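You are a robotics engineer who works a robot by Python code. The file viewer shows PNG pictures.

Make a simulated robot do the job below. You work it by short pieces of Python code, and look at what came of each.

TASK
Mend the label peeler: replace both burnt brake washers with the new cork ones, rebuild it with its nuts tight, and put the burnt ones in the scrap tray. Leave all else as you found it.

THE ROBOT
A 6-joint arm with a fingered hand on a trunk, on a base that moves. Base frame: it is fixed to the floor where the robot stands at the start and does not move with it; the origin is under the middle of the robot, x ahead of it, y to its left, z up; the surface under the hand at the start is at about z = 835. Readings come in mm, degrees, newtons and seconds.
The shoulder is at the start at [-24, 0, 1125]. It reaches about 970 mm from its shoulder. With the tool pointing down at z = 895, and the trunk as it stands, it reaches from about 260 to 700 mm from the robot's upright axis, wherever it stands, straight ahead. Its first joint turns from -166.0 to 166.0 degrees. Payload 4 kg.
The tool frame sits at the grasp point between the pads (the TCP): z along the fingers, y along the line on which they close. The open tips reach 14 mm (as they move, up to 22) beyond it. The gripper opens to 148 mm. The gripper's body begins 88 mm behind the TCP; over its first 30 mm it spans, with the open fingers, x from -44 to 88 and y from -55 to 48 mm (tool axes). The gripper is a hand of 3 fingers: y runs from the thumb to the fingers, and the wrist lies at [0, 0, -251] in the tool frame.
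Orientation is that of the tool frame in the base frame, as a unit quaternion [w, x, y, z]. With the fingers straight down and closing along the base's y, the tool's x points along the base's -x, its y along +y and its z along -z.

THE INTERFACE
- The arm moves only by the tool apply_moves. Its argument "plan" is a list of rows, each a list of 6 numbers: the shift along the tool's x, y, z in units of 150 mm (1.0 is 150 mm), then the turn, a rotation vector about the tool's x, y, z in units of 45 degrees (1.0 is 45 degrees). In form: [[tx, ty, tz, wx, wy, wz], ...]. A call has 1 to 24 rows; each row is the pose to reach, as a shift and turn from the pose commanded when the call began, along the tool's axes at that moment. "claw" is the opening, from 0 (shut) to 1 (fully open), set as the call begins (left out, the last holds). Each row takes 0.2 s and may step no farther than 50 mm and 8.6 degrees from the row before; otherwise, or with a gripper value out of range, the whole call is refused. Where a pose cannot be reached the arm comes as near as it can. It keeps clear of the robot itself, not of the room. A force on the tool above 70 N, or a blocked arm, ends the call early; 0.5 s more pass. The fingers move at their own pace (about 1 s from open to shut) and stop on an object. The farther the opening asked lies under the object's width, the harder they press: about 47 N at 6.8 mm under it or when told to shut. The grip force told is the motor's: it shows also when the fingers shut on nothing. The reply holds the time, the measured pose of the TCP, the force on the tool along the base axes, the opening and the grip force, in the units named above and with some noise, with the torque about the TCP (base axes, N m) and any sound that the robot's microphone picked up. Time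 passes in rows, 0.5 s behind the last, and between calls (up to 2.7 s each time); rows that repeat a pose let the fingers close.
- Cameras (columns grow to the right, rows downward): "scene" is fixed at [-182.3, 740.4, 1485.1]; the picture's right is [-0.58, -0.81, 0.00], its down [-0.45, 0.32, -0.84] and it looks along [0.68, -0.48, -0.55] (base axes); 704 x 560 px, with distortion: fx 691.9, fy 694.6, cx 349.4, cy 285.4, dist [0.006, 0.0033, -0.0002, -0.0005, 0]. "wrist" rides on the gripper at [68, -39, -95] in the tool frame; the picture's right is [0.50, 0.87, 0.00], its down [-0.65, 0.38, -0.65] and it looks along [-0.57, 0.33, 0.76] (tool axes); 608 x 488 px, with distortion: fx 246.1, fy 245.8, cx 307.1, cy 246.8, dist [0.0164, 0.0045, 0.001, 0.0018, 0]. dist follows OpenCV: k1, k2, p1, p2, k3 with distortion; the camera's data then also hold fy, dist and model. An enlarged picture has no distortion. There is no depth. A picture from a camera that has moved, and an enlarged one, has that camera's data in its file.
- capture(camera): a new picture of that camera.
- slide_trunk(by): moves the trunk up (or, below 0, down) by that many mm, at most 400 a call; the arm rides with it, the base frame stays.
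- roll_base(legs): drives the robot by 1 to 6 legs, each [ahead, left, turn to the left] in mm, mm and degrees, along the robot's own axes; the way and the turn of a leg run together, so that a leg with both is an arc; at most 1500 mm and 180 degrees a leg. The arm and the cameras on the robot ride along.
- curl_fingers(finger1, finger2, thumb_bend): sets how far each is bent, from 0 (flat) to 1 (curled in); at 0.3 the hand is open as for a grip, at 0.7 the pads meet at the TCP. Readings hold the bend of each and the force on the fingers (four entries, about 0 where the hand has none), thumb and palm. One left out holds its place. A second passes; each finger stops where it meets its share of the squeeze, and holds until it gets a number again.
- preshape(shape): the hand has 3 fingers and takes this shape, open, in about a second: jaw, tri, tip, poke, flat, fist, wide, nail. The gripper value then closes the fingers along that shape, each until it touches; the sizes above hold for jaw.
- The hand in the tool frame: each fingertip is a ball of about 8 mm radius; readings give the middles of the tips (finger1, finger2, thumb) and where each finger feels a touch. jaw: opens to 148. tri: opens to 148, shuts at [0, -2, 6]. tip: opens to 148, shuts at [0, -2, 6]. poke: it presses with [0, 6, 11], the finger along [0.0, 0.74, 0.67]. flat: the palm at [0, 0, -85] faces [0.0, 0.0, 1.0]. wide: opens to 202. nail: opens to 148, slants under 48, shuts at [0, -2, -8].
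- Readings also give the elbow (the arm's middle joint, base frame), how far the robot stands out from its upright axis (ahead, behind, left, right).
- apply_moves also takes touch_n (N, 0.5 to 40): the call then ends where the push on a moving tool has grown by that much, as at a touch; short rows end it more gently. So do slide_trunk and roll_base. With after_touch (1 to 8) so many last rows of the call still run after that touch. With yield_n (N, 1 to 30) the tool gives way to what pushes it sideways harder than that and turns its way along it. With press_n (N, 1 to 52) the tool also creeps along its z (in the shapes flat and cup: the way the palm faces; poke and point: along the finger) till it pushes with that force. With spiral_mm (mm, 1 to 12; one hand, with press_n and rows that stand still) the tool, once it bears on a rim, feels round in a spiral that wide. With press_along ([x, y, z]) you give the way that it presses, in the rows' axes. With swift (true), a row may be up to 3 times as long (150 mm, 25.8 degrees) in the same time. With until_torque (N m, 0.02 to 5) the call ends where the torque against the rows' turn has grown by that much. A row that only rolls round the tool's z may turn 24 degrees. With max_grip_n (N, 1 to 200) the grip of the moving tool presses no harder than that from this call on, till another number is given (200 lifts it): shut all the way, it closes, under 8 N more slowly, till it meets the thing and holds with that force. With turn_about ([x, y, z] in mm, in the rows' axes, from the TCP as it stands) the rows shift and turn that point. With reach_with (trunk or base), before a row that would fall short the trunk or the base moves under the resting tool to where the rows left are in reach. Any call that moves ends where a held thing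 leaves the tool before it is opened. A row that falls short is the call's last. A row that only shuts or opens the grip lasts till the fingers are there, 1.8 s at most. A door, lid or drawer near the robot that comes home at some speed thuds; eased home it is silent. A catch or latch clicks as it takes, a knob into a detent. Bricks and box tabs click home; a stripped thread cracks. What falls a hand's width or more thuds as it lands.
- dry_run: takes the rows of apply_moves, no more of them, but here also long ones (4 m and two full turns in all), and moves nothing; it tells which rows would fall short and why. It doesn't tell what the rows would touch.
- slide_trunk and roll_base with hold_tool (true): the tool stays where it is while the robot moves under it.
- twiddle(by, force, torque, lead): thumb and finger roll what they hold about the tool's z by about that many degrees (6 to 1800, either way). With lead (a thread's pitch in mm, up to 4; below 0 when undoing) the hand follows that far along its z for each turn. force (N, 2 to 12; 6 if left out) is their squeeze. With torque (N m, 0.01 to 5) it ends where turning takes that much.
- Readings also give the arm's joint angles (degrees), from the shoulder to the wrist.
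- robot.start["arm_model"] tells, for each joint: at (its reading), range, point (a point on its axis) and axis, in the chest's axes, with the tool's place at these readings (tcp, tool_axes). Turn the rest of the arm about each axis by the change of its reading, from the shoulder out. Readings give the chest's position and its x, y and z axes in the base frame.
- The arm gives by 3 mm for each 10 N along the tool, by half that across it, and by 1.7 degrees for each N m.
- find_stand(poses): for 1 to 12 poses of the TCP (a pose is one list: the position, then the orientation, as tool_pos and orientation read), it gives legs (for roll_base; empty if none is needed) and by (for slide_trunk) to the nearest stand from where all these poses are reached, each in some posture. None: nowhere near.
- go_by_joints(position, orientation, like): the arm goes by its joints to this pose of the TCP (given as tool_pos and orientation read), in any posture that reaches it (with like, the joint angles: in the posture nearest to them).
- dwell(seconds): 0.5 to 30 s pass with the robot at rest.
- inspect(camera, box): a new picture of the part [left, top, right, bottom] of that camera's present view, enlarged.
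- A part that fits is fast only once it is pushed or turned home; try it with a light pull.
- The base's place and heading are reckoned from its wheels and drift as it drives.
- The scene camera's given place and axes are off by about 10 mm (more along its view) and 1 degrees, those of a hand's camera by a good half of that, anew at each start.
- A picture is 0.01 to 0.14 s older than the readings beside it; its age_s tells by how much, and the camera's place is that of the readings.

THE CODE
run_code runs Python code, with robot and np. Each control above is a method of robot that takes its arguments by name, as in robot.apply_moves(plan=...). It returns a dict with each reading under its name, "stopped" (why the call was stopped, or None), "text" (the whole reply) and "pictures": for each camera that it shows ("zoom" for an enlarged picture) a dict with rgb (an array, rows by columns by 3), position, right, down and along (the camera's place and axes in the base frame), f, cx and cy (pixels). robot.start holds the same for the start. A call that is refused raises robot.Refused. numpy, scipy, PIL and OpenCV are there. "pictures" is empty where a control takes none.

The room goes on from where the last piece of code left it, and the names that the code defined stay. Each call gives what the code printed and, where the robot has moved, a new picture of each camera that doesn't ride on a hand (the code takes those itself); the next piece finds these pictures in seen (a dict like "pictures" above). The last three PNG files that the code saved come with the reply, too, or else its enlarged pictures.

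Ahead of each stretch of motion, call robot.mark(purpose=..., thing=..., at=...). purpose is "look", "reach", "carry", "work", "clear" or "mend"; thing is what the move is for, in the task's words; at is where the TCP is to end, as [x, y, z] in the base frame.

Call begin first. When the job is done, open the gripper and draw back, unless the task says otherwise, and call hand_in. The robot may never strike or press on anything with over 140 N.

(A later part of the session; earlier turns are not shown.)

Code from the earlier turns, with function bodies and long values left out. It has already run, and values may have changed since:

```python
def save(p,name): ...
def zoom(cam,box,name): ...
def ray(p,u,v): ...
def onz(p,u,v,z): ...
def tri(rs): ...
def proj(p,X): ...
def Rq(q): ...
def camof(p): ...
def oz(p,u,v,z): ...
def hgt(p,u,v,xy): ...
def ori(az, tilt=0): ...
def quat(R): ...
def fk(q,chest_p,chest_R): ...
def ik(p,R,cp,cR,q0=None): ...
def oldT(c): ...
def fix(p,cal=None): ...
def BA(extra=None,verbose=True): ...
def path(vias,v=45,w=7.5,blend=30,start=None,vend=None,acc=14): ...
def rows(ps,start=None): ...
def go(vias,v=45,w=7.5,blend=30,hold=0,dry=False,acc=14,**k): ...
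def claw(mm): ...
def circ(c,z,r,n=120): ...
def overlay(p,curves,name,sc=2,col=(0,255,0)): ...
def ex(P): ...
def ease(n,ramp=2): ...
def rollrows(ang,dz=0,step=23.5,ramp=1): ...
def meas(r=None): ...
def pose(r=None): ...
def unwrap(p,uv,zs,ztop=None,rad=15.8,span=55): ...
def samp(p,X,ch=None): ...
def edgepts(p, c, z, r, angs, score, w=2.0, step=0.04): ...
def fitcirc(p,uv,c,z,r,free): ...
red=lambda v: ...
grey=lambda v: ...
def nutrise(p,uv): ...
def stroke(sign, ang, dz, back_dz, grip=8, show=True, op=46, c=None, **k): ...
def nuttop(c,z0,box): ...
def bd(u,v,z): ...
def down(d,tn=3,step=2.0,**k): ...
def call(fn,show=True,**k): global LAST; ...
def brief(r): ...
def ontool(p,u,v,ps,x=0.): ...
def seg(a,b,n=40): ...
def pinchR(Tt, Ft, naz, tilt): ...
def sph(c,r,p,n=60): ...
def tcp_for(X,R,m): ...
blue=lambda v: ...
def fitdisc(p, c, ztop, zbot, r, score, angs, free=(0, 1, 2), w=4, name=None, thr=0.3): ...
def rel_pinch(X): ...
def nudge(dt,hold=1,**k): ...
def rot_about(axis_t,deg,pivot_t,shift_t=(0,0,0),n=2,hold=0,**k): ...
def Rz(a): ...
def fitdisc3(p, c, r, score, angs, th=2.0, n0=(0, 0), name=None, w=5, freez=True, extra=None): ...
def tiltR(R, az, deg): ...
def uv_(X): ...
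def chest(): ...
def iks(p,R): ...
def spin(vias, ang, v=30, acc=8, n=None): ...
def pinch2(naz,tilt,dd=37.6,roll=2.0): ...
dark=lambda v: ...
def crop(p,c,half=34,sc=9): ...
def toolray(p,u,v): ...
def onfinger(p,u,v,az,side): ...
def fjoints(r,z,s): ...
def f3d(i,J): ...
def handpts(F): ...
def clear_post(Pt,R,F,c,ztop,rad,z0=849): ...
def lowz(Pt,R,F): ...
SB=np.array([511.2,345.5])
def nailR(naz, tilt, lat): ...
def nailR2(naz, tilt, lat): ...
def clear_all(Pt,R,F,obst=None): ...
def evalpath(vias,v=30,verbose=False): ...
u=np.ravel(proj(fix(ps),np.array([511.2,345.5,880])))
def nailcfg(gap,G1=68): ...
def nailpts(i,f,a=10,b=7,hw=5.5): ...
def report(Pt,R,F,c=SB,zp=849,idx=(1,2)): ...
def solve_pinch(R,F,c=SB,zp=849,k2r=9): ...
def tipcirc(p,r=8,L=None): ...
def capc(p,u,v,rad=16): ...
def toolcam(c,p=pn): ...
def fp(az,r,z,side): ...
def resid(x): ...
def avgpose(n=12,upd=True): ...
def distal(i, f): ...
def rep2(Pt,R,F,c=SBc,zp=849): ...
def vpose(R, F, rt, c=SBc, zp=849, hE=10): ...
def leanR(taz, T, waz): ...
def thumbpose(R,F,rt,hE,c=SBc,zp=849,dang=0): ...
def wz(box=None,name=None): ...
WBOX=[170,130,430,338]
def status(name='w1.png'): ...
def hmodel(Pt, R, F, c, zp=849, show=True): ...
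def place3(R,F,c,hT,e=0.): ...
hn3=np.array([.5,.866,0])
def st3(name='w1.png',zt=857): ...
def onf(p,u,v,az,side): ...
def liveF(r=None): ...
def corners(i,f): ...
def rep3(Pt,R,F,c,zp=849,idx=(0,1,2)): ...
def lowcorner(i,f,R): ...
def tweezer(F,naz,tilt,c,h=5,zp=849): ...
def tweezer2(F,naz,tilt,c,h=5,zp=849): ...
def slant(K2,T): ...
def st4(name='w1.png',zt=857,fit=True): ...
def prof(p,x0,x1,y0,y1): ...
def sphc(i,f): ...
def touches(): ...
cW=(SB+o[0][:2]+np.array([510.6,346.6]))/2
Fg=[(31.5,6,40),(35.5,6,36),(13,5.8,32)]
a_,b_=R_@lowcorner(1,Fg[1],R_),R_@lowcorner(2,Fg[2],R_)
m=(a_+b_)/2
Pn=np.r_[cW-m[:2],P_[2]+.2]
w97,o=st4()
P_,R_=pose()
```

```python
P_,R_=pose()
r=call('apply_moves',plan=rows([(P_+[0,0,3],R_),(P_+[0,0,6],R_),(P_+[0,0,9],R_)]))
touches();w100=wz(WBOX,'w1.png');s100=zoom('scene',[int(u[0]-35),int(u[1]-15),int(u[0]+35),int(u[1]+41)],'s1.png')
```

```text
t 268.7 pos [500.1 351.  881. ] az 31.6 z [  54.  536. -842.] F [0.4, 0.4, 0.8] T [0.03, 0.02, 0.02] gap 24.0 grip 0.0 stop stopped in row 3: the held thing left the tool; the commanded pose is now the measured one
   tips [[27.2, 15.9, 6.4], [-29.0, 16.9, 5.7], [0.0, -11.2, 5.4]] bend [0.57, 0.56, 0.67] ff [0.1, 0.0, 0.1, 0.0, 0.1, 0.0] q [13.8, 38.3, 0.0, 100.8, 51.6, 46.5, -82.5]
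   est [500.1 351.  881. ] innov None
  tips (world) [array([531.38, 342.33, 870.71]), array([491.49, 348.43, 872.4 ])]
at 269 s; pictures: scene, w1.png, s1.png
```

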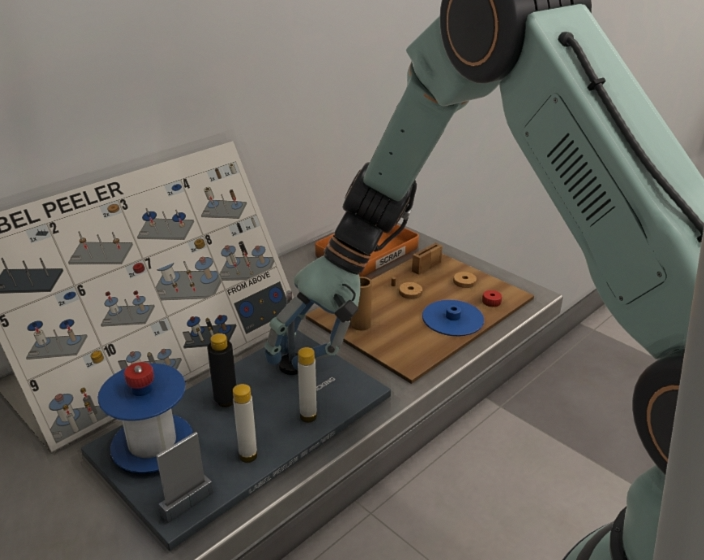

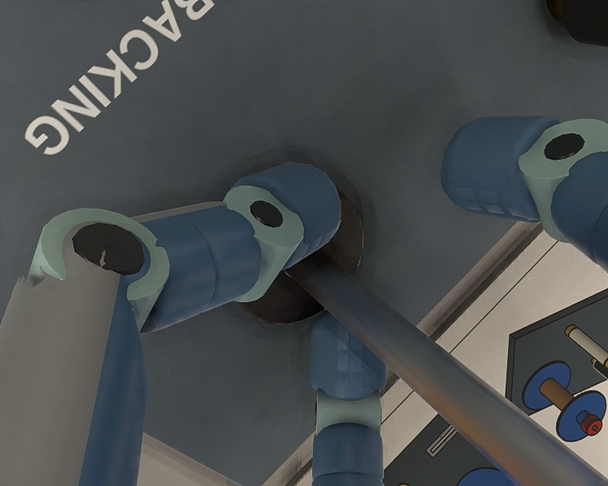

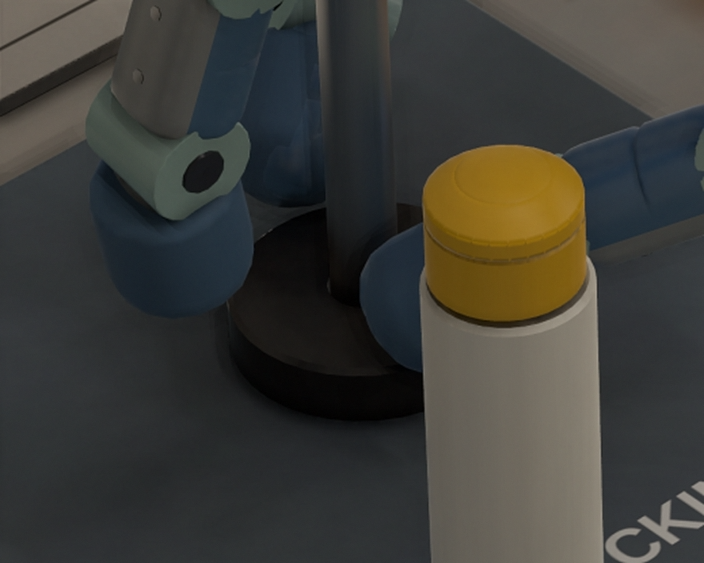

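```python
def repI(Pt,R,F,c,zp=849):
    W=lambda X:Pt+R@X;rr=lambda X:np.hypot(*(W(X)[:2]-c));h=lambda X:W(X)[2]-zp
    hn=(R@[0,1,0]);hn[2]=0;hn/=np.linalg.norm(hn)
    for i in range(3):
        T,K,N=corners(i,F[i]);N=sorted(N,key=h);Nm=(N[0]+N[1])/2
        print('  f%d T h %.1f r %.1f hn %.1f| nail h %.1f r %.1f | knuckle h %.1f'%(i+1,h(T),rr(T),(W(T)[:2]-c)@hn[:2],h(N[0]),min(rr(Nm),rr(N[0]),rr(N[1])),h(K)-11.9))
    print('  ',clear_post(Pt,R,F,c,976.3,4.2))
def placeT(R,F,c,rT,hN,zp=849):
    T,K,N=corners(2,F[2]);hn=(R@[0,1,0]);hn[2]=0;hn/=np.linalg.norm(hn)
    return np.r_[c-hn[:2]*rT-(R@T)[:2],zp+hN-min((R@n)[2] for n in N)]
cW=np.array([511.4,346.0])
for th in (23,24.5):
    R3=leanR(90,th,60);Fo=[(72,6,5),(72,6,5),(8,-8,50)];Fc=[(28.6,6,41),(28.6,6,41),(8,-8,50)]
    Pt=placeT(R3,Fo,cW,24.8,0);print(th,Pt,clear_all(Pt,R3,Fo));repI(Pt,R3,Fo,cW);repI(Pt+[0,0,7.5],R3,Fc,cW)
R3=leanR(90,24,60);Ph3=placeT(R3,Fo,cW,37,22);print(Ph3)
P_,R_=pose();SL=[40,36,32];VI=[(P_+[0,-3,10],R_,5),(Ph3,R3)]
for p_,Rk in path(VI,14,7,30,acc=8): print(p_,clear_post(p_,Rk,liveF(),cW,976.3,4.2),lowz(p_,Rk,liveF())['f3'])
for F in ([(8,-8,65)]*3,[(20,-2,55)]*2+[(8,-8,60)],[(35,2,40)]*2+[(8,-8,55)]): print(clear_post(Ph3,R3,F,cW,976.3,4.2),lowz(Ph3,R3,F))
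```

```text
23 [504.24 333.61 851.61] [29.4, 90.9, 42.2, 60.1]
  f1 T h 11.1 r 65.9 hn 21.2| nail h 2.7 r 70.2 | knuckle h 20.3
  f2 T h 11.1 r 65.9 hn 21.2| nail h 2.7 r 70.2 | knuckle h 20.3
  f3 T h 6.8 r 24.8 hn -24.8| nail h 0.0 r 18.6 | knuckle h 1.5
   {'f1': 30.5, 'f2': 30.5, 'f3': 12.1, 'palm': 1.0, 'cam': 88.0}
  f1 T h 10.2 r 24.8 hn 1.2| nail h -0.1 r 22.4 | knuckle h 16.8
  f2 T h 10.2 r 24.8 hn 1.2| nail h -0.1 r 22.4 | knuckle h 16.8
  f3 T h 14.3 r 24.8 hn -24.8| nail h 7.5 r 18.6 | knuckle h 9.0
   {'f1': 12.1, 'f2': 12.1, 'f3': 12.1, 'palm': 1.0, 'cam': 88.0}
24.5 [504.3  333.7  851.72] [28.8, 91.0, 42.4, 58.8]
  f1 T h 12.2 r 65.8 hn 21.0| nail h 3.8 r 70.2 | knuckle h 21.1
  f2 T h 12.2 r 65.8 hn 21.0| nail h 3.8 r 70.2 | knuckle h 21.1
  f3 T h 6.7 r 24.8 hn -24.8| nail h 0.0 r 18.5 | knuckle h 0.8
   {'f1': 31.9, 'f2': 31.9, 'f3': 12.1, 'palm': 3.5, 'cam': 89.5}
  f1 T h 10.7 r 24.8 hn 1.3| nail h 0.4 r 22.5 | knuckle h 17.3
  f2 T h 10.7 r 24.8 hn 1.3| nail h 0.4 r 22.5 | knuckle h 17.3
  f3 T h 14.2 r 24.8 hn -24.8| nail h 7.5 r 18.5 | knuckle h 8.3
   {'f1': 12.1, 'f2': 12.1, 'f3': 12.1, 'palm': 3.5, 'cam': 89.5}
[498.18 323.1  873.68]
[500.07 348.39 888.33] {'f1': 6.1, 'f2': 8.2, 'f3': 7.2, 'palm': 8.3, 'cam': 68.2} 871.2
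[499.71 342.92 887.47] {'f1': 12.0, 'f2': 10.4, 'f3': 7.9, 'palm': 9.3, 'cam': 74.2} 870.0
[499.27 337.18 883.47] {'f1': 17.3, 'f2': 12.6, 'f3': 10.5, 'palm': 8.9, 'cam': 81.3} 865.7
[498.82 331.44 879.48] {'f1': 15.9, 'f2': 14.8, 'f3': 14.6, 'palm': 10.2, 'cam': 88.6} 861.5
[498.4  325.95 875.66] {'f1': 15.7, 'f2': 16.7, 'f3': 19.2, 'palm': 13.1, 'cam': 95.4} 857.6
[498.18 323.1  873.68] {'f1': 16.2, 'f2': 17.7, 'f3': 21.8, 'palm': 14.9, 'cam': 99.0} 855.7
{'f1': 14.2, 'f2': 14.2, 'f3': 24.3, 'palm': 14.9, 'cam': 99.0} {'f1': 874.1, 'f2': 874.1, 'f3': 868.6, 'palm': 933.7, 'cam': 929.2}
{'f1': 12.4, 'f2': 12.4, 'f3': 24.3, 'palm': 14.9, 'cam': 99.0} {'f1': 871.1, 'f2': 871.1, 'f3': 869.2, 'palm': 933.7, 'cam': 929.2}
{'f1': 19.1, 'f2': 19.1, 'f3': 24.3, 'palm': 14.9, 'cam': 99.0} {'f1': 870.5, 'f2': 870.5, 'f3': 869.2, 'palm': 933.7, 'cam': 929.2}
at 269 s; pictures: none, as the robot has not moved
```

```python
robot.mark(purpose='mend',thing='burnt brake washer of the backing reel',at=[float(x) for x in Ph3])
r=go(VI,v=14,w=7,acc=8)
r=call('apply_moves',plan=[[0]*6],claw=0.0,max_grip_n=15);print(r['shape'])
w101=wz(WBOX,'w0.png')
```

```text
t 270.3 pos [496.7 321.8 874.3] az 60.1 z [ 201.  352. -914.] F [0.1, -0.3, -0.1] T [-0.01, 0.02, 0.0] gap 23.8 grip 0.1 stop 
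   tips [[27.2, 15.9, 6.4], [-29.0, 16.9, 5.7], [0.4, -12.0, 5.3]] bend [0.57, 0.56, 0.68] ff [0.0, 0.0, 0.0, 0.1, 0.1, 0.1] q [12.0, 33.1, 0.0, 109.8, 53.2, 29.0, -110.7]
   est [497.14 322.19 874.11] innov [-1.48 -1.3   0.62]
t 273.8 pos [496.6 321.7 874.2] az 60.0 z [ 201.  351. -914.] F [-0.6, -0.5, 0.0] T [-0.02, -0.03, 0.01] gap 0.0 grip 15.2 stop 
   tips [[5.8, 3.2, -7.8], [-6.5, 3.1, -6.8], [0.2, -7.0, -8.8]] bend [0.75, 0.75, 0.64] ff [0.1, 0.0, 0.1, 0.0, 0.1, 0.0] q [12.0, 33.1, 0.0, 109.8, 53.1, 29.1, -110.5]
   >> mean force: [-0.05, 0.17, 0.14]
   est [496.93 321.99 874.15] innov [-0.54 -0.49  0.09]
nail
at 274 s; pictures: scene, w0.png
```

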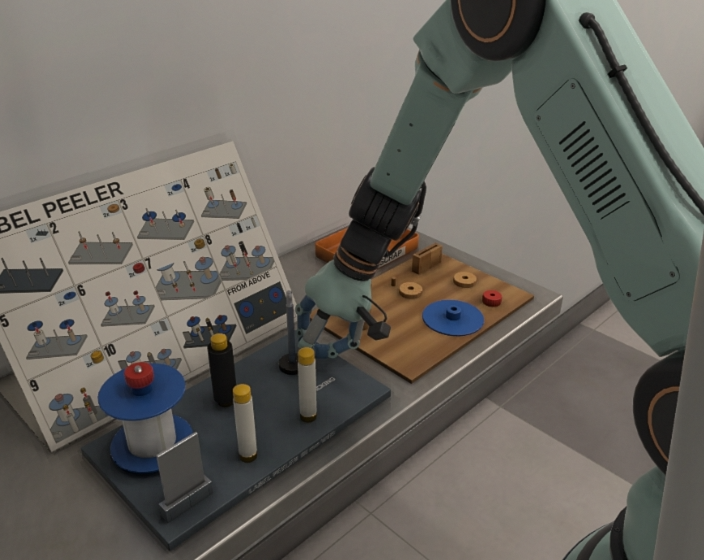

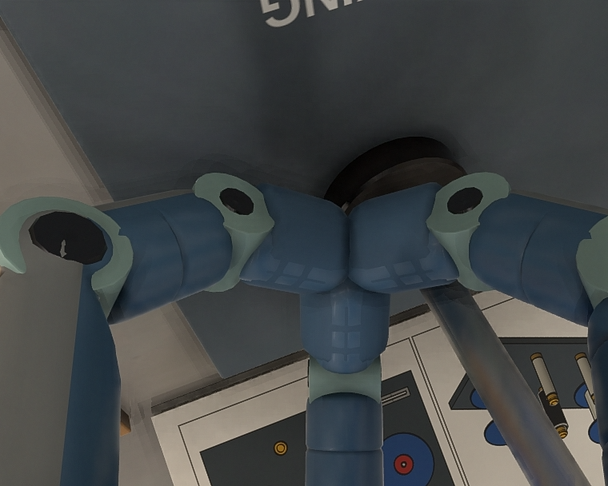

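```python
r=call('curl_fingers',finger1=.37,finger2=.37)
Fo=[(70,6,8),(70,6,8),(8,-8,50)]
Pv=placeT(R3,Fo,cW,31,9)
r=go([(Pv,R3)],v=2.5,acc=2,hold=3)
w102=wz(WBOX,'w0.png');o=fitdisc(w102,SB,857,849,20,dark,np.arange(0,360,8),free=(0,1,2));print(o)
```

```text
t 275.1 pos [496.6 321.7 874.2] az 60.0 z [ 201.  351. -914.] F [-0.2, 0.6, 0.1] T [-0.01, 0.0, 0.0] gap 27.1 grip 0.0 stop 
   tips [[33.3, 18.5, 5.5], [-33.6, 19.0, 6.1], [-0.4, 2.9, -14.6]] bend [0.54, 0.54, 0.85] ff [0.0, 0.1, 0.0, 0.0, 0.1, 0.0] q [12.0, 33.1, 0.0, 109.8, 53.1, 29.0, -110.5]
   >> mean force: [-0.19, 0.18, 0.11]
   est [496.8  321.88 874.17] innov [-0.33 -0.29  0.05]
t 277.3 pos [502.1 329.2 861.2] az 60.1 z [ 207.  358. -911.] F [0.2, 0.6, 0.2] T [0.0, -0.03, -0.01] gap 55.5 grip 0.0 stop 
   tips [[59.5, 33.1, 6.1], [-59.7, 34.1, 6.3], [-0.4, 2.9, -14.6]] bend [0.37, 0.37, 0.66] ff [0.1, 0.0, 0.0, 0.1, 0.1, 0.0] q [11.3, 35.2, 0.0, 109.1, 56.2, 28.1, -113.1]
   >> mean force: [0.08, -0.13, -0.2]
   est [501.82 328.93 861.04] innov [0.92 0.9  0.52]
(array([-0.98,  0.33,  1.46]), 0.07, 27)
at 277 s; pictures: scene, w0.png
```

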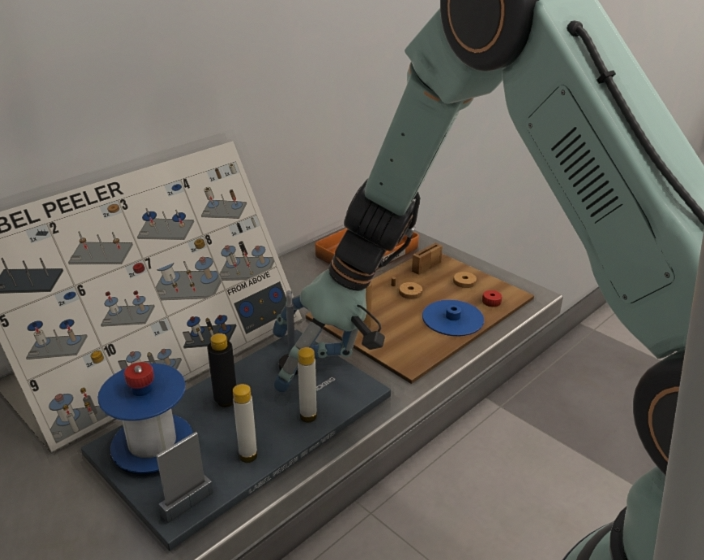

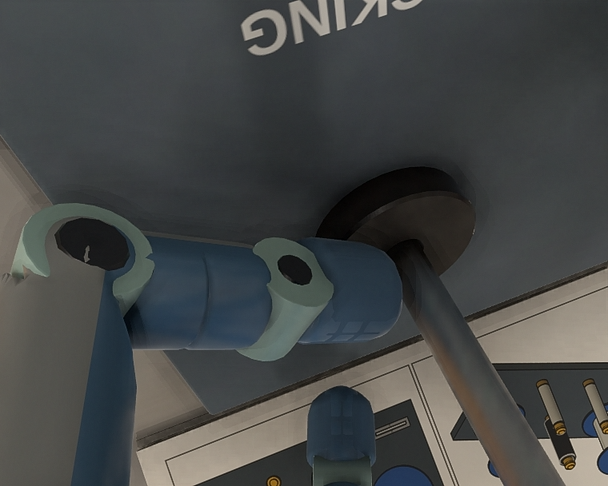

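```python
P_,R_=pose()
r=call('apply_moves',plan=rows([(P_+[0,0,2]-hn3,R_)]+[(P_+[0,0,4]-2*hn3,R_)]*7),claw=claw(7.5),max_grip_n=10)
r=call('apply_moves',plan=[[0]*6],claw=0.0,max_grip_n=2.5)
```

```text
t 279.4 pos [501.4 326.1 865.2] az 60.0 z [ 202.  353. -914.] F [0.4, 0.5, 0.5] T [-0.01, 0.01, -0.03] gap 19.1 grip 9.6 stop 
   tips [[7.9, 4.2, -11.2], [-7.1, 4.5, -12.6], [-0.1, -20.6, -10.0]] bend [0.75, 0.76, 0.55] ff [0.1, 0.0, 0.0, 0.1, 0.0, 0.1] q [11.4, 34.6, 0.0, 109.1, 54.6, 28.3, -111.5]
   >> mean force: [-0.08, -0.54, 7.61]
   est [500.82 327.2  865.04] innov [ 0.58 -1.1   0.16]
t 280.6 pos [501.6 326.1 865.6] az 60.1 z [ 205.  360. -910.] F [-0.5, 0.8, -0.2] T [0.01, -0.01, 0.04] gap 0.0 grip 2.7 stop 
   tips [[7.3, 4.2, -6.1], [-7.2, 4.0, -6.0], [0.0, -6.6, -6.9]] bend [0.74, 0.74, 0.64] ff [0.0, 0.0, 0.0, 0.1, 0.0, 0.1] q [11.5, 34.6, 0.0, 109.1, 55.4, 28.4, -112.4]
   >> mean force: [0.13, 0.09, -0.29]
   est [501.37 326.43 865.43] innov [ 0.78 -1.1   0.56]
at 281 s; pictures: scene
```

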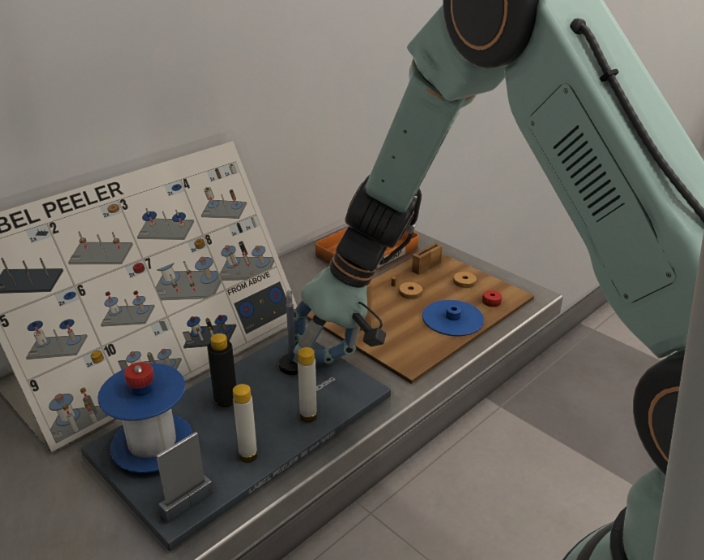

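```python
r=call('apply_moves',plan=[[0]*6],max_grip_n=10,show=False) if False else None
r=call('curl_fingers',finger1=.37,finger2=.37)
w103=wz(WBOX,'w0.png');o=fitdisc(w103,SB,857,849,20,dark,np.arange(0,360,8),free=(0,1,2));print(o)
```

```text
t 281.9 pos [501.6 326.1 865.5] az 60.1 z [ 205.  360. -910.] F [0.1, -0.3, -0.1] T [-0.01, 0.02, 0.0] gap 3.5 grip 0.0 stop 
   tips [[12.8, 6.9, -2.4], [-12.3, 6.6, -3.2], [-0.1, -5.2, -9.6]] bend [0.7, 0.7, 0.85] ff [0.1, 0.1, 0.1, 0.0, 0.0, 0.0] q [11.5, 34.6, 0.0, 109.1, 55.4, 28.4, -112.4]
   >> mean force: [0.15, -0.13, -0.02]
   est [501.46 326.3  865.46] innov [ 0.23 -0.33  0.07]
(array([-1.23, -1.23,  1.57]), 0.04, 17)
at 282 s; pictures: scene, w0.png
```

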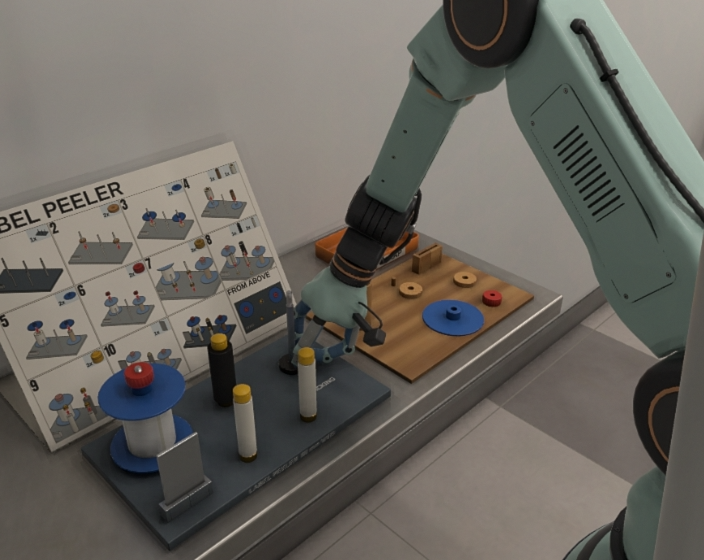

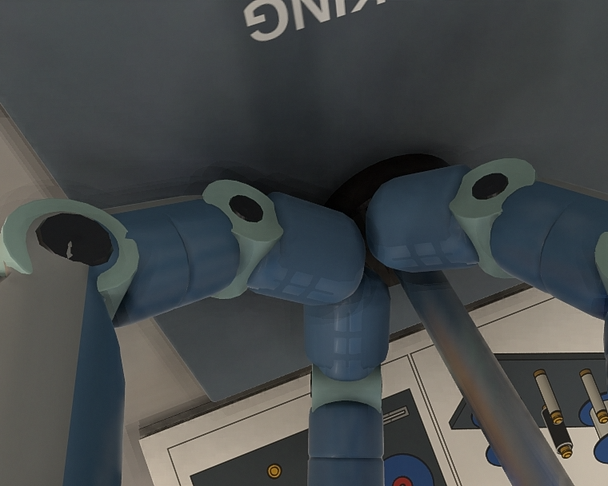

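```python
P_,R_=pose()
r=call('apply_moves',plan=rows([(P_+[0,0,3],R_)]*6),max_grip_n=10)
w104=wz(WBOX,'w0.png');o=fitdisc(w104,SB,857,849,20,dark,np.arange(0,360,8),free=(0,1,2));print(o)
```

```text
t 283.6 pos [501.4 326.5 866.4] az 60.1 z [ 205.  360. -910.] F [-0.3, -0.7, -0.7] T [0.01, 0.0, 0.0] gap 38.7 grip 0.1 stop 
   tips [[42.4, 24.6, 5.7], [-43.9, 24.1, 6.4], [0.5, -5.1, -10.0]] bend [0.48, 0.48, 0.63] ff [0.1, 0.1, 0.0, 0.1, 0.0, 0.1] q [11.5, 34.4, 0.0, 109.2, 55.1, 28.6, -112.1]
   >> mean force: [0.14, 0.12, 0.06]
   est [501.42 326.44 867.02] innov [-0.06  0.2  -2.06]
(array([-0.56, -0.64,  0.84]), 0.06, 29)
at 284 s; pictures: scene, w0.png
```

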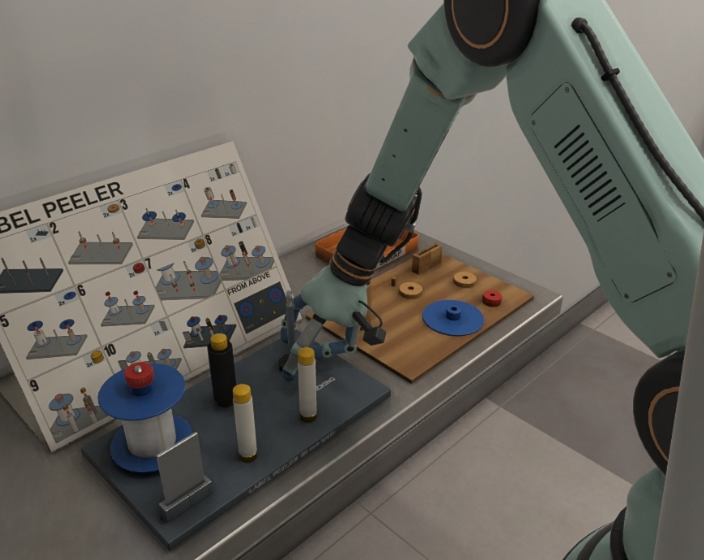

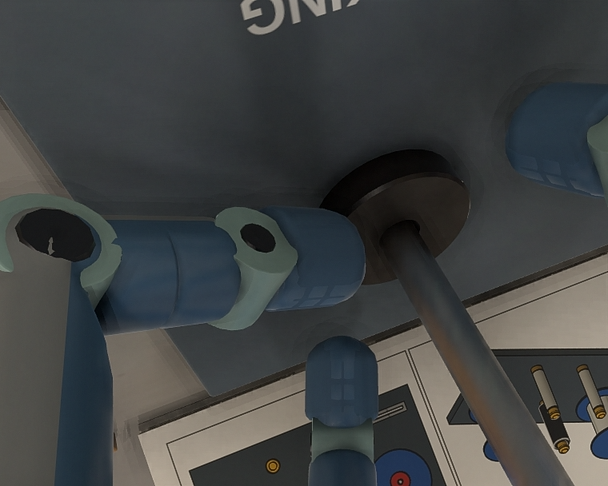

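```python
kt=onf(w104,259,237,270,10.8);print(kt,slant(kt,(5.1,-10)))
cW=SB+o[0][:2];zp=849+o[0][2]+.8
for st in (52,56):
  for th in (25,27,29):
    R3=leanR(90,th,60);Fo=[(69,6,8),(69,6,8),(5.1,-10,st)];Fc=[(28.6,6,41),(28.6,6,41),(5.1,-10,st)]
    Pt=placeT(R3,Fo,cW,24.8,0,zp);k=(Pt+R3@corners(2,Fo[2])[1])[2]-zp-11.9
    Pt[2]-=min(k,0);print(st,th,Pt);repI(Pt,R3,Fo,cW,zp);repI(Pt+[0,0,7.5],R3,Fc,cW,zp)
```

```text
[ 23.85 -21.77] (np.float64(57.88967191505328), np.float64(22.13963891249702))
52 25 [502.66 331.04 850.55]
  f1 T h 9.1 r 62.4 hn 17.9| nail h 0.4 r 66.2 | knuckle h 18.0
  f2 T h 9.1 r 62.4 hn 17.9| nail h 0.4 r 66.2 | knuckle h 18.0
  f3 T h 6.8 r 24.8 hn -24.8| nail h 0.4 r 18.2 | knuckle h -0.0
   {'f1': 33.6, 'f2': 33.6, 'f3': 12.1, 'palm': 6.1, 'cam': 91.5}
  f1 T h 8.0 r 24.8 hn -0.5| nail h -2.3 r 21.9 | knuckle h 14.7
  f2 T h 8.0 r 24.8 hn -0.5| nail h -2.3 r 21.9 | knuckle h 14.7
  f3 T h 14.3 r 24.8 hn -24.8| nail h 7.9 r 18.2 | knuckle h 7.5
   {'f1': 12.1, 'f2': 12.1, 'f3': 12.1, 'palm': 6.1, 'cam': 91.5}
52 27 [502.78 331.25 851.63]
  f1 T h 11.3 r 62.3 hn 17.7| nail h 2.7 r 66.2 | knuckle h 20.0
  f2 T h 11.3 r 62.3 hn 17.7| nail h 2.7 r 66.2 | knuckle h 20.0
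  f3 T h 7.6 r 24.8 hn -24.8| nail h 1.4 r 18.0 | knuckle h -0.0
   {'f1': 35.3, 'f2': 35.3, 'f3': 12.1, 'palm': 9.4, 'cam': 93.3}
  f1 T h 9.6 r 24.8 hn -0.3| nail h -0.7 r 22.1 | knuckle h 16.3
  f2 T h 9.6 r 24.8 hn -0.3| nail h -0.7 r 22.1 | knuckle h 16.3
  f3 T h 15.1 r 24.8 hn -24.8| nail h 8.9 r 18.0 | knuckle h 7.5
   {'f1': 12.1, 'f2': 12.1, 'f3': 12.1, 'palm': 9.4, 'cam': 93.3}
52 29 [502.89 331.44 852.73]
  f1 T h 13.6 r 62.3 hn 17.6| nail h 5.0 r 66.2 | knuckle h 21.9
  f2 T h 13.6 r 62.3 hn 17.6| nail h 5.0 r 66.2 | knuckle h 21.9
  f3 T h 8.4 r 24.8 hn -24.8| nail h 2.4 r 17.7 | knuckle h -0.0
   {'f1': 37.0, 'f2': 37.0, 'f3': 12.1, 'palm': 12.7, 'cam': 95.1}
  f1 T h 11.3 r 24.8 hn -0.1| nail h 0.9 r 22.2 | knuckle h 17.8
  f2 T h 11.3 r 24.8 hn -0.1| nail h 0.9 r 22.2 | knuckle h 17.8
  f3 T h 15.9 r 24.8 hn -24.8| nail h 9.9 r 17.7 | knuckle h 7.5
   {'f1': 12.1, 'f2': 12.1, 'f3': 12.1, 'palm': 12.7, 'cam': 95.1}
56 25 [502.66 331.04 852.1 ]
  f1 T h 10.6 r 62.4 hn 17.9| nail h 1.9 r 66.2 | knuckle h 19.6
  f2 T h 10.6 r 62.4 hn 17.9| nail h 1.9 r 66.2 | knuckle h 19.6
  f3 T h 8.4 r 24.8 hn -24.8| nail h 2.4 r 17.7 | knuckle h -0.0
   {'f1': 33.6, 'f2': 33.6, 'f3': 12.1, 'palm': 6.1, 'cam': 91.5}
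  f1 T h 9.6 r 24.8 hn -0.5| nail h -0.8 r 21.9 | knuckle h 16.2
  f2 T h 9.6 r 24.8 hn -0.5| nail h -0.8 r 21.9 | knuckle h 16.2
  f3 T h 15.9 r 24.8 hn -24.8| nail h 9.9 r 17.7 | knuckle h 7.5
   {'f1': 12.1, 'f2': 12.1, 'f3': 12.1, 'palm': 6.1, 'cam': 91.5}
56 27 [502.78 331.25 853.19]
  f1 T h 12.9 r 62.3 hn 17.7| nail h 4.2 r 66.2 | knuckle h 21.6
  f2 T h 12.9 r 62.3 hn 17.7| nail h 4.2 r 66.2 | knuckle h 21.6
  f3 T h 9.1 r 24.8 hn -24.8| nail h 3.5 r 17.5 | knuckle h -0.0
   {'f1': 35.3, 'f2': 35.3, 'f3': 12.1, 'palm': 9.4, 'cam': 93.3}
  f1 T h 11.2 r 24.8 hn -0.3| nail h 0.9 r 22.1 | knuckle h 17.8
  f2 T h 11.2 r 24.8 hn -0.3| nail h 0.9 r 22.1 | knuckle h 17.8
  f3 T h 16.6 r 24.8 hn -24.8| nail h 11.0 r 17.5 | knuckle h 7.5
   {'f1': 12.1, 'f2': 12.1, 'f3': 12.1, 'palm': 9.4, 'cam': 93.3}
56 29 [502.89 331.44 854.29]
  f1 T h 15.1 r 62.3 hn 17.6| nail h 6.6 r 66.2 | knuckle h 23.5
  f2 T h 15.1 r 62.3 hn 17.6| nail h 6.6 r 66.2 | knuckle h 23.5
  f3 T h 9.9 r 24.8 hn -24.8| nail h 4.5 r 17.3 | knuckle h -0.0
   {'f1': 37.0, 'f2': 37.0, 'f3': 12.1, 'palm': 12.7, 'cam': 95.1}
  f1 T h 12.8 r 24.8 hn -0.1| nail h 2.5 r 22.2 | knuckle h 19.4
  f2 T h 12.8 r 24.8 hn -0.1| nail h 2.5 r 22.2 | knuckle h 19.4
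  f3 T h 17.4 r 24.8 hn -24.8| nail h 12.0 r 17.3 | knuckle h 7.5
   {'f1': 12.1, 'f2': 12.1, 'f3': 12.1, 'palm': 12.7, 'cam': 95.1}
at 284 s; pictures: none, as the robot has not moved
```

```python
SL=[8,8,57];R3=pose()[1];Fo=[(69,6,8),(69,6,8),(5.1,-10,57)]
Pv=placeT(R3,Fo,cW,30.5,3,zp);P_,R_=pose();print(Pv-P_)
robot.mark(purpose='reach',thing='burnt brake washer of the backing reel',at=[float(x) for x in Pv])
pl=[(np.r_[P_[:2]*.5+Pv[:2]*.5,P_[2]-3.5],R3),(np.r_[Pv[:2],P_[2]-7],R3),(np.r_[Pv[:2],Pv[2]+3.5],R3)]+[(Pv+[0,0,2.5-k],R3) for k in range(8)]
r=call('apply_moves',plan=rows(pl),touch_n=1.8);touches()
w105=wz(WBOX,'w0.png');o=fitdisc(w105,SB,857,849,20,dark,np.arange(0,360,8),free=(0,1,2));print(o);repI(*pose(),liveF(),SB+o[0][:2],849+o[0][2])
```

```text
[ -1.62  -0.4  -14.5 ]
t 286.2 pos [501.  326.4 851.8] az 60.1 z [ 205.  360. -910.] F [-0.2, 0.5, 1.4] T [0.01, -0.05, 0.02] gap 57.9 grip 0.5 stop stopped in row 11: the force on the tool changed by as much as was asked; the commanded po
   tips [[60.2, 33.6, 5.8], [-60.0, 34.1, 5.7], [-0.3, -3.8, -9.6]] bend [0.37, 0.37, 0.63] ff [0.1, 0.0, 0.0, 0.1, 1.0, 0.1] q [11.6, 36.2, 0.0, 109.3, 58.0, 27.5, -115.5]
   >> touch: [-, -, [0.4, -7.7, -3.0]]
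   est [501.  326.4 851.8] innov None
  touch 2 from tip (world) [-1.02 -0.35 -7.62] at [496.54 319.45 851.34]
  tips (world) [array([569.67, 325.46, 860.66]), array([497.56, 319.8 , 858.96])]
(array([0.76, 0.53, 0.94]), 0.19, 33)
  f1 T h 10.9 r 60.5 hn 11.3| nail h 2.3 r 63.4 | knuckle h 20.0
  f2 T h 10.9 r 61.1 hn 11.3| nail h 2.2 r 64.0 | knuckle h 19.9
  f3 T h 9.0 r 29.9 hn -29.9| nail h 3.1 r 22.8 | knuckle h 0.5
   {'f1': 37.2, 'f2': 37.8, 'f3': 17.2, 'palm': 11.8, 'cam': 96.0}
at 286 s; pictures: scene, w0.png
```

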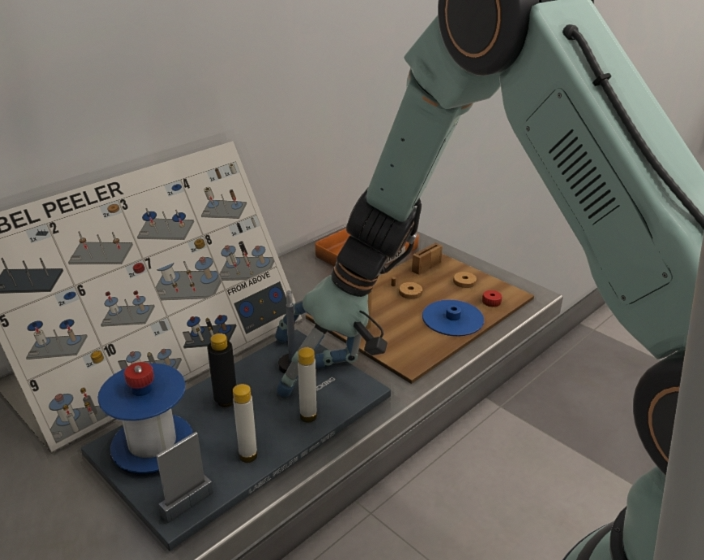

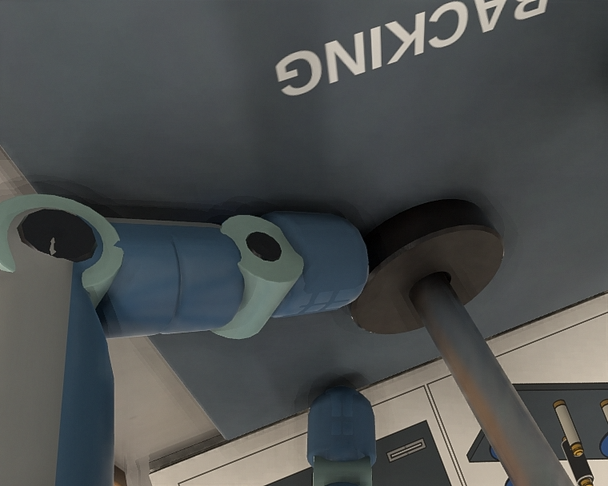

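```python
P_,R_=pose()
robot.mark(purpose='work',thing='burnt brake washer of the backing reel',at=[float(x) for x in P_+hn3*5.2+[0,0,8]])
r=call('apply_moves',plan=rows([(P_+hn3*k+[0,0,.2],R_) for k in (2,4,5.2,5.2,5.2)]));touches()
w106=wz(WBOX,'w0.png');o=fitdisc(w106,SB,857,849,20,dark,np.arange(0,360,8),free=(0,1,2));print(o);repI(*pose(),liveF(),SB+o[0][:2],849+o[0][2])
SBOX=[int(u[0]-35),int(u[1]-15),int(u[0]+35),int(u[1]+41)];s106=zoom('scene',SBOX,'s1.png')
```

```text
t 287.3 pos [503.2 330.1 852.4] az 60.1 z [ 205.  360. -910.] F [-1.4, -1.8, 2.1] T [-0.02, 0.02, 0.0] gap 57.8 grip 0.8 stop 
   tips [[60.2, 33.6, 5.8], [-60.0, 34.1, 5.7], [0.0, -4.9, -10.1]] bend [0.37, 0.37, 0.63] ff [0.0, 0.0, 0.0, 0.1, 1.7, 0.0] q [11.0, 36.3, 0.0, 108.8, 57.7, 27.4, -114.6]
   >> mean force: [-1.12, -0.5, 1.06]
   >> touch: [-, -, [-0.4, -7.4, -3.6]]
   est [503.44 330.58 852.16] innov [-0.4 -0.8  0.4]
  touch 2 from tip (world) [ 0.55  0.17 -6.95] at [499.69 323.25 852.37]
  tips (world) [array([572.11, 329.65, 861.02]), array([499.14, 323.08, 859.32])]
(array([1.71, 0.42, 0.97]), 0.16, 32)
  f1 T h 11.3 r 62.3 hn 15.7| nail h 2.6 r 65.8 | knuckle h 20.3
  f2 T h 11.2 r 61.3 hn 15.8| nail h 2.5 r 64.8 | knuckle h 20.3
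  f3 T h 9.4 r 26.7 hn -26.7| nail h 3.5 r 19.6 | knuckle h 0.8
   {'f1': 34.8, 'f2': 34.1, 'f3': 14.0, 'palm': 7.3, 'cam': 92.9}
at 287 s; pictures: scene, w0.png, s1.png
```

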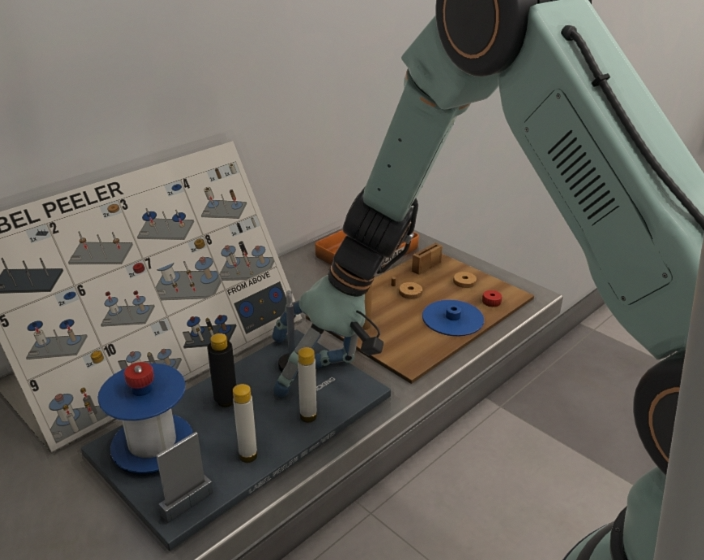

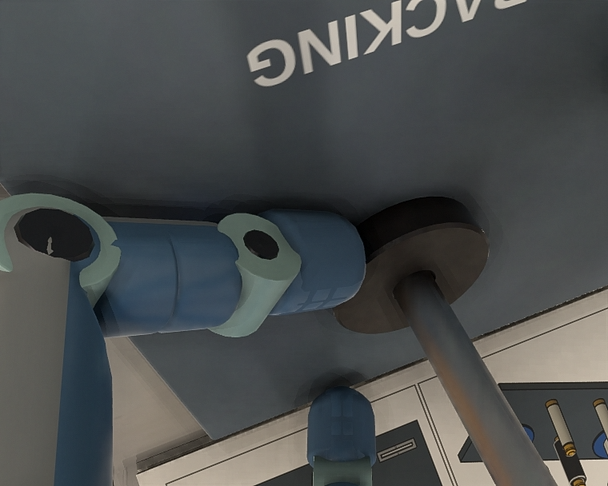

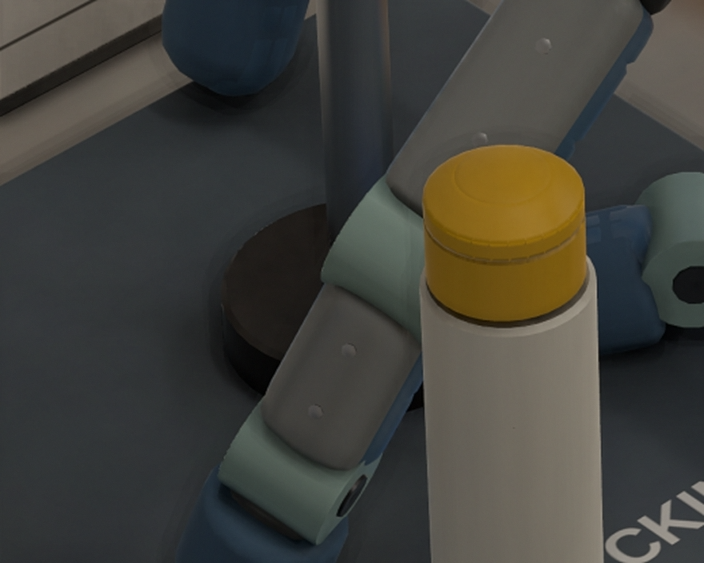

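```python
P_,R_=pose()
r=call('apply_moves',plan=rows([(P_+hn3*a+[0,0,b],R_) for a,b in ((1.5,.4),(2,3),(2.4,5.5),(2.8,8),(2.8,8),(2.8,8))]));touches()
w107=wz(WBOX,'w0.png');s107=zoom('scene',SBOX,'s1.png')
print(fitdisc3(w106,np.r_[SB+[1.7,.4],858],20,dark,np.arange(0,360,8),th=7.5,w=3))
print(fitdisc3(w107,np.r_[SB+[2,1],861],20,dark,np.arange(0,360,8),th=7.5,w=4,n0=(-6,3),name='w1.png'))
```

```text
t 288.6 pos [503.6 333.1 861. ] az 60.1 z [ 205.  360. -910.] F [-0.5, -2.6, 0.2] T [-0.01, 0.01, -0.03] gap 58.8 grip 0.8 stop 
   tips [[60.2, 33.6, 5.8], [-60.0, 34.1, 5.7], [0.0, -6.9, -7.6]] bend [0.37, 0.37, 0.62] ff [0.0, 0.1, 0.0, 0.0, 2.3, 0.0] q [10.8, 35.5, 0.0, 108.6, 56.0, 27.9, -112.5]
   >> mean force: [-1.42, -1.55, -0.38]
   >> touch: [-, -, [2.0, -5.7, -0.6]]
   est [504.84 333.01 860.16] innov [-1.24  0.09  0.84]
  touch 2 from tip (world) [ 0.25  4.46 -5.87] at [500.4  329.29 858.35]
  tips (world) [array([573.51, 332.07, 869.02]), array([500.15, 324.83, 864.22])]
(array([513.53, 346.22, 857.74,   0.71,  -1.49]), array([-0.03, -0.01,  1.  ]), 0.07, 32)
(array([513.18, 345.75, 857.8 ,   0.78,  -1.14]), array([-0.02, -0.01,  1.  ]), 0.07, 32)
at 289 s; pictures: scene, w0.png, s1.png, w1.png
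```

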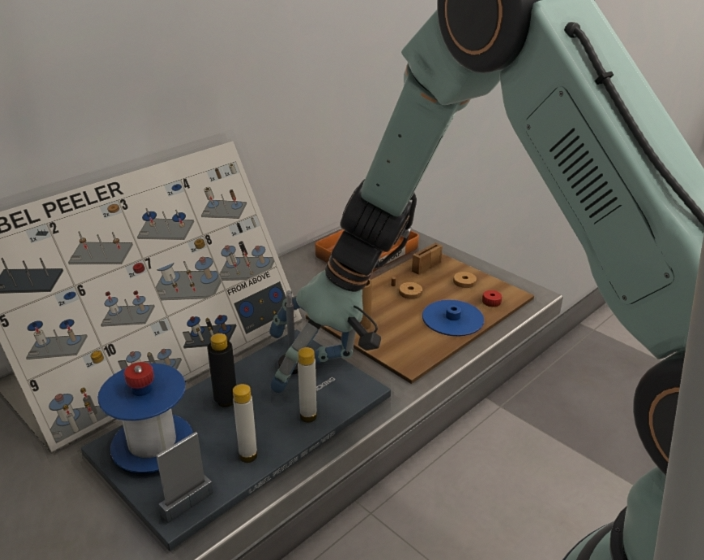

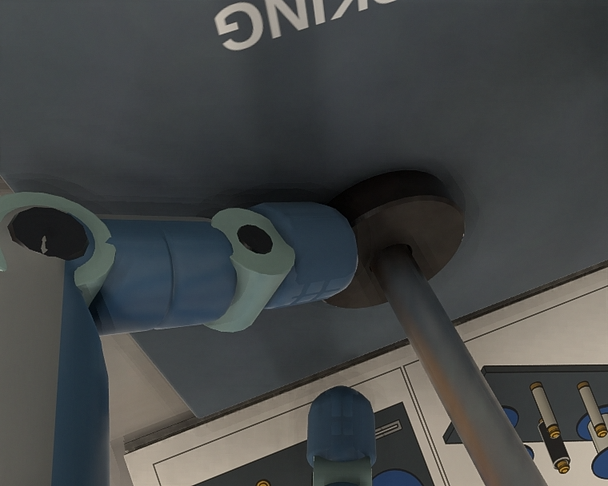

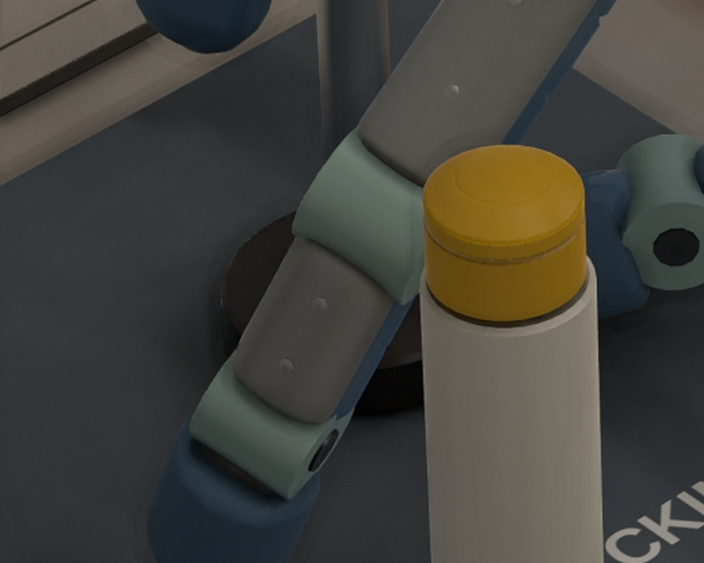

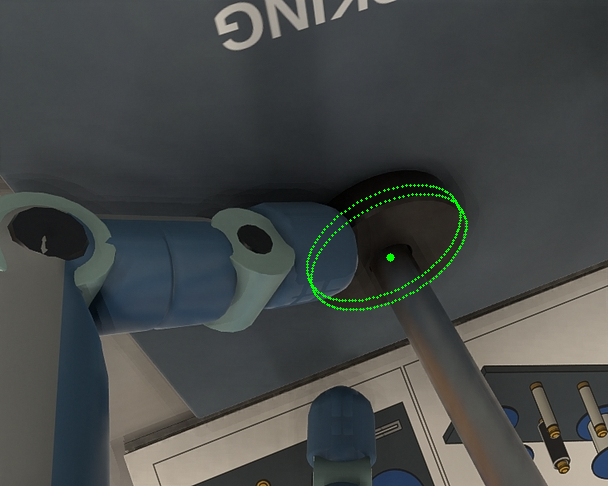

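```python
P_,R_=pose();Ph=P_-hn3*13+[0,0,27]
for F in ([(37,-2,45)]*3,[(15,-8,65)]*3,[(24,-8,65)]*3): print(clear_post(Ph,R_,F,cW,976.3,4.2),lowz(Ph,R_,F))
robot.mark(purpose='mend',thing='burnt brake washer of the backing reel',at=[float(x) for x in Ph])
r=call('apply_moves',plan=rows([(P_-hn3*6+[0,0,10],R_),(P_-hn3*11+[0,0,22],R_)]+[(Ph,R_)]*9),claw=claw(15),max_grip_n=10)
```

```text
{'f1': 20.1, 'f2': 21.7, 'f3': 48.0, 'palm': 18.2, 'cam': 98.8} {'f1': 888.2, 'f2': 888.1, 'f3': 865.1, 'palm': 946.6, 'cam': 942.1}
{'f1': 13.0, 'f2': 13.9, 'f3': 30.4, 'palm': 18.2, 'cam': 98.8} {'f1': 889.1, 'f2': 889.0, 'f3': 878.9, 'palm': 946.6, 'cam': 942.1}
{'f1': 14.5, 'f2': 15.8, 'f3': 38.6, 'palm': 18.2, 'cam': 98.8} {'f1': 890.9, 'f2': 890.9, 'f3': 875.2, 'palm': 946.6, 'cam': 942.1}
t 292.0 pos [497.8 322.8 886.8] az 60.1 z [ 205.  360. -910.] F [-0.9, 0.6, -0.2] T [-0.01, 0.01, 0.0] gap 15.7 grip 0.0 stop 
   tips [[11.0, 6.0, -9.9], [-10.0, 5.8, -9.1], [0.4, -17.4, -9.4]] bend [0.73, 0.73, 0.58] ff [0.0, 0.1, 0.0, 0.0, 0.0, 0.0] q [12.2, 31.6, 0.0, 110.2, 52.4, 29.9, -109.6]
   >> mean force: [0.1, -0.09, -0.02]
   est [498.12 322.17 887.02] innov [-0.54  1.05 -0.36]
at 292 s; pictures: scene
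```

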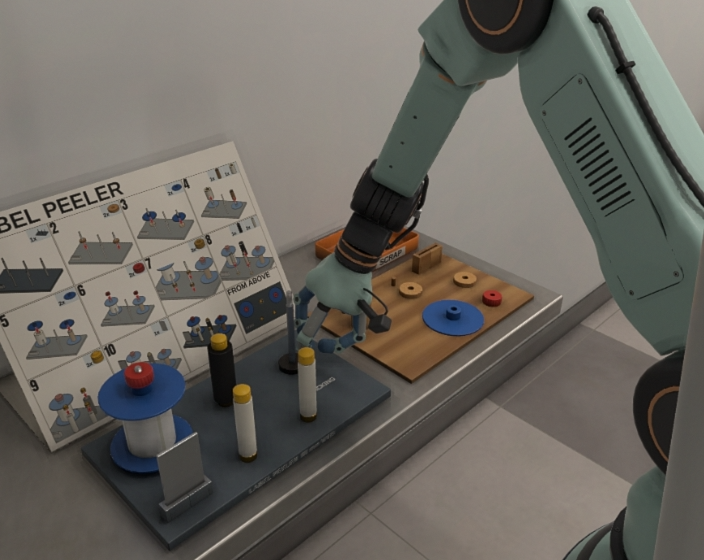

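```python
r=call('curl_fingers',finger1=.52,finger2=.14)
r=call('curl_fingers',finger1=.52)
w108=wz(WBOX,'w0.png')
```

```text
t 293.3 pos [497.8 322.8 886.8] az 60.1 z [ 205.  360. -910.] F [-0.1, 0.3, -0.2] T [0.02, 0.02, 0.02] gap 26.6 grip 0.0 stop 
   tips [[26.8, 14.6, -0.9], [-28.2, 16.1, -0.6], [0.0, -16.7, -7.9]] bend [0.59, 0.58, 0.6] ff [0.0, 0.1, 0.0, 0.0, 0.0, 0.1] q [12.2, 31.6, 0.0, 110.2, 52.4, 29.9, -109.6]
   >> mean force: [0.08, 0.11, 0.07]
   est [497.99 322.42 886.93] innov [-0.32  0.63 -0.22]
t 294.6 pos [497.8 322.8 886.8] az 60.1 z [ 205.  360. -910.] F [0.2, -0.8, 0.9] T [-0.01, -0.02, 0.01] gap 34.5 grip 0.1 stop 
   tips [[33.7, 18.6, 4.0], [-53.4, 31.0, 1.1], [0.0, -16.7, -7.9]] bend [0.54, 0.41, 0.57] ff [0.1, 0.0, 0.0, 0.0, 0.0, 0.0] q [12.2, 31.6, 0.0, 110.2, 52.4, 29.9, -109.6]
   >> mean force: [0.09, -0.15, -0.02]
   est [497.92 322.57 886.88] innov [-0.19  0.38 -0.13]
at 295 s; pictures: scene, w0.png
```

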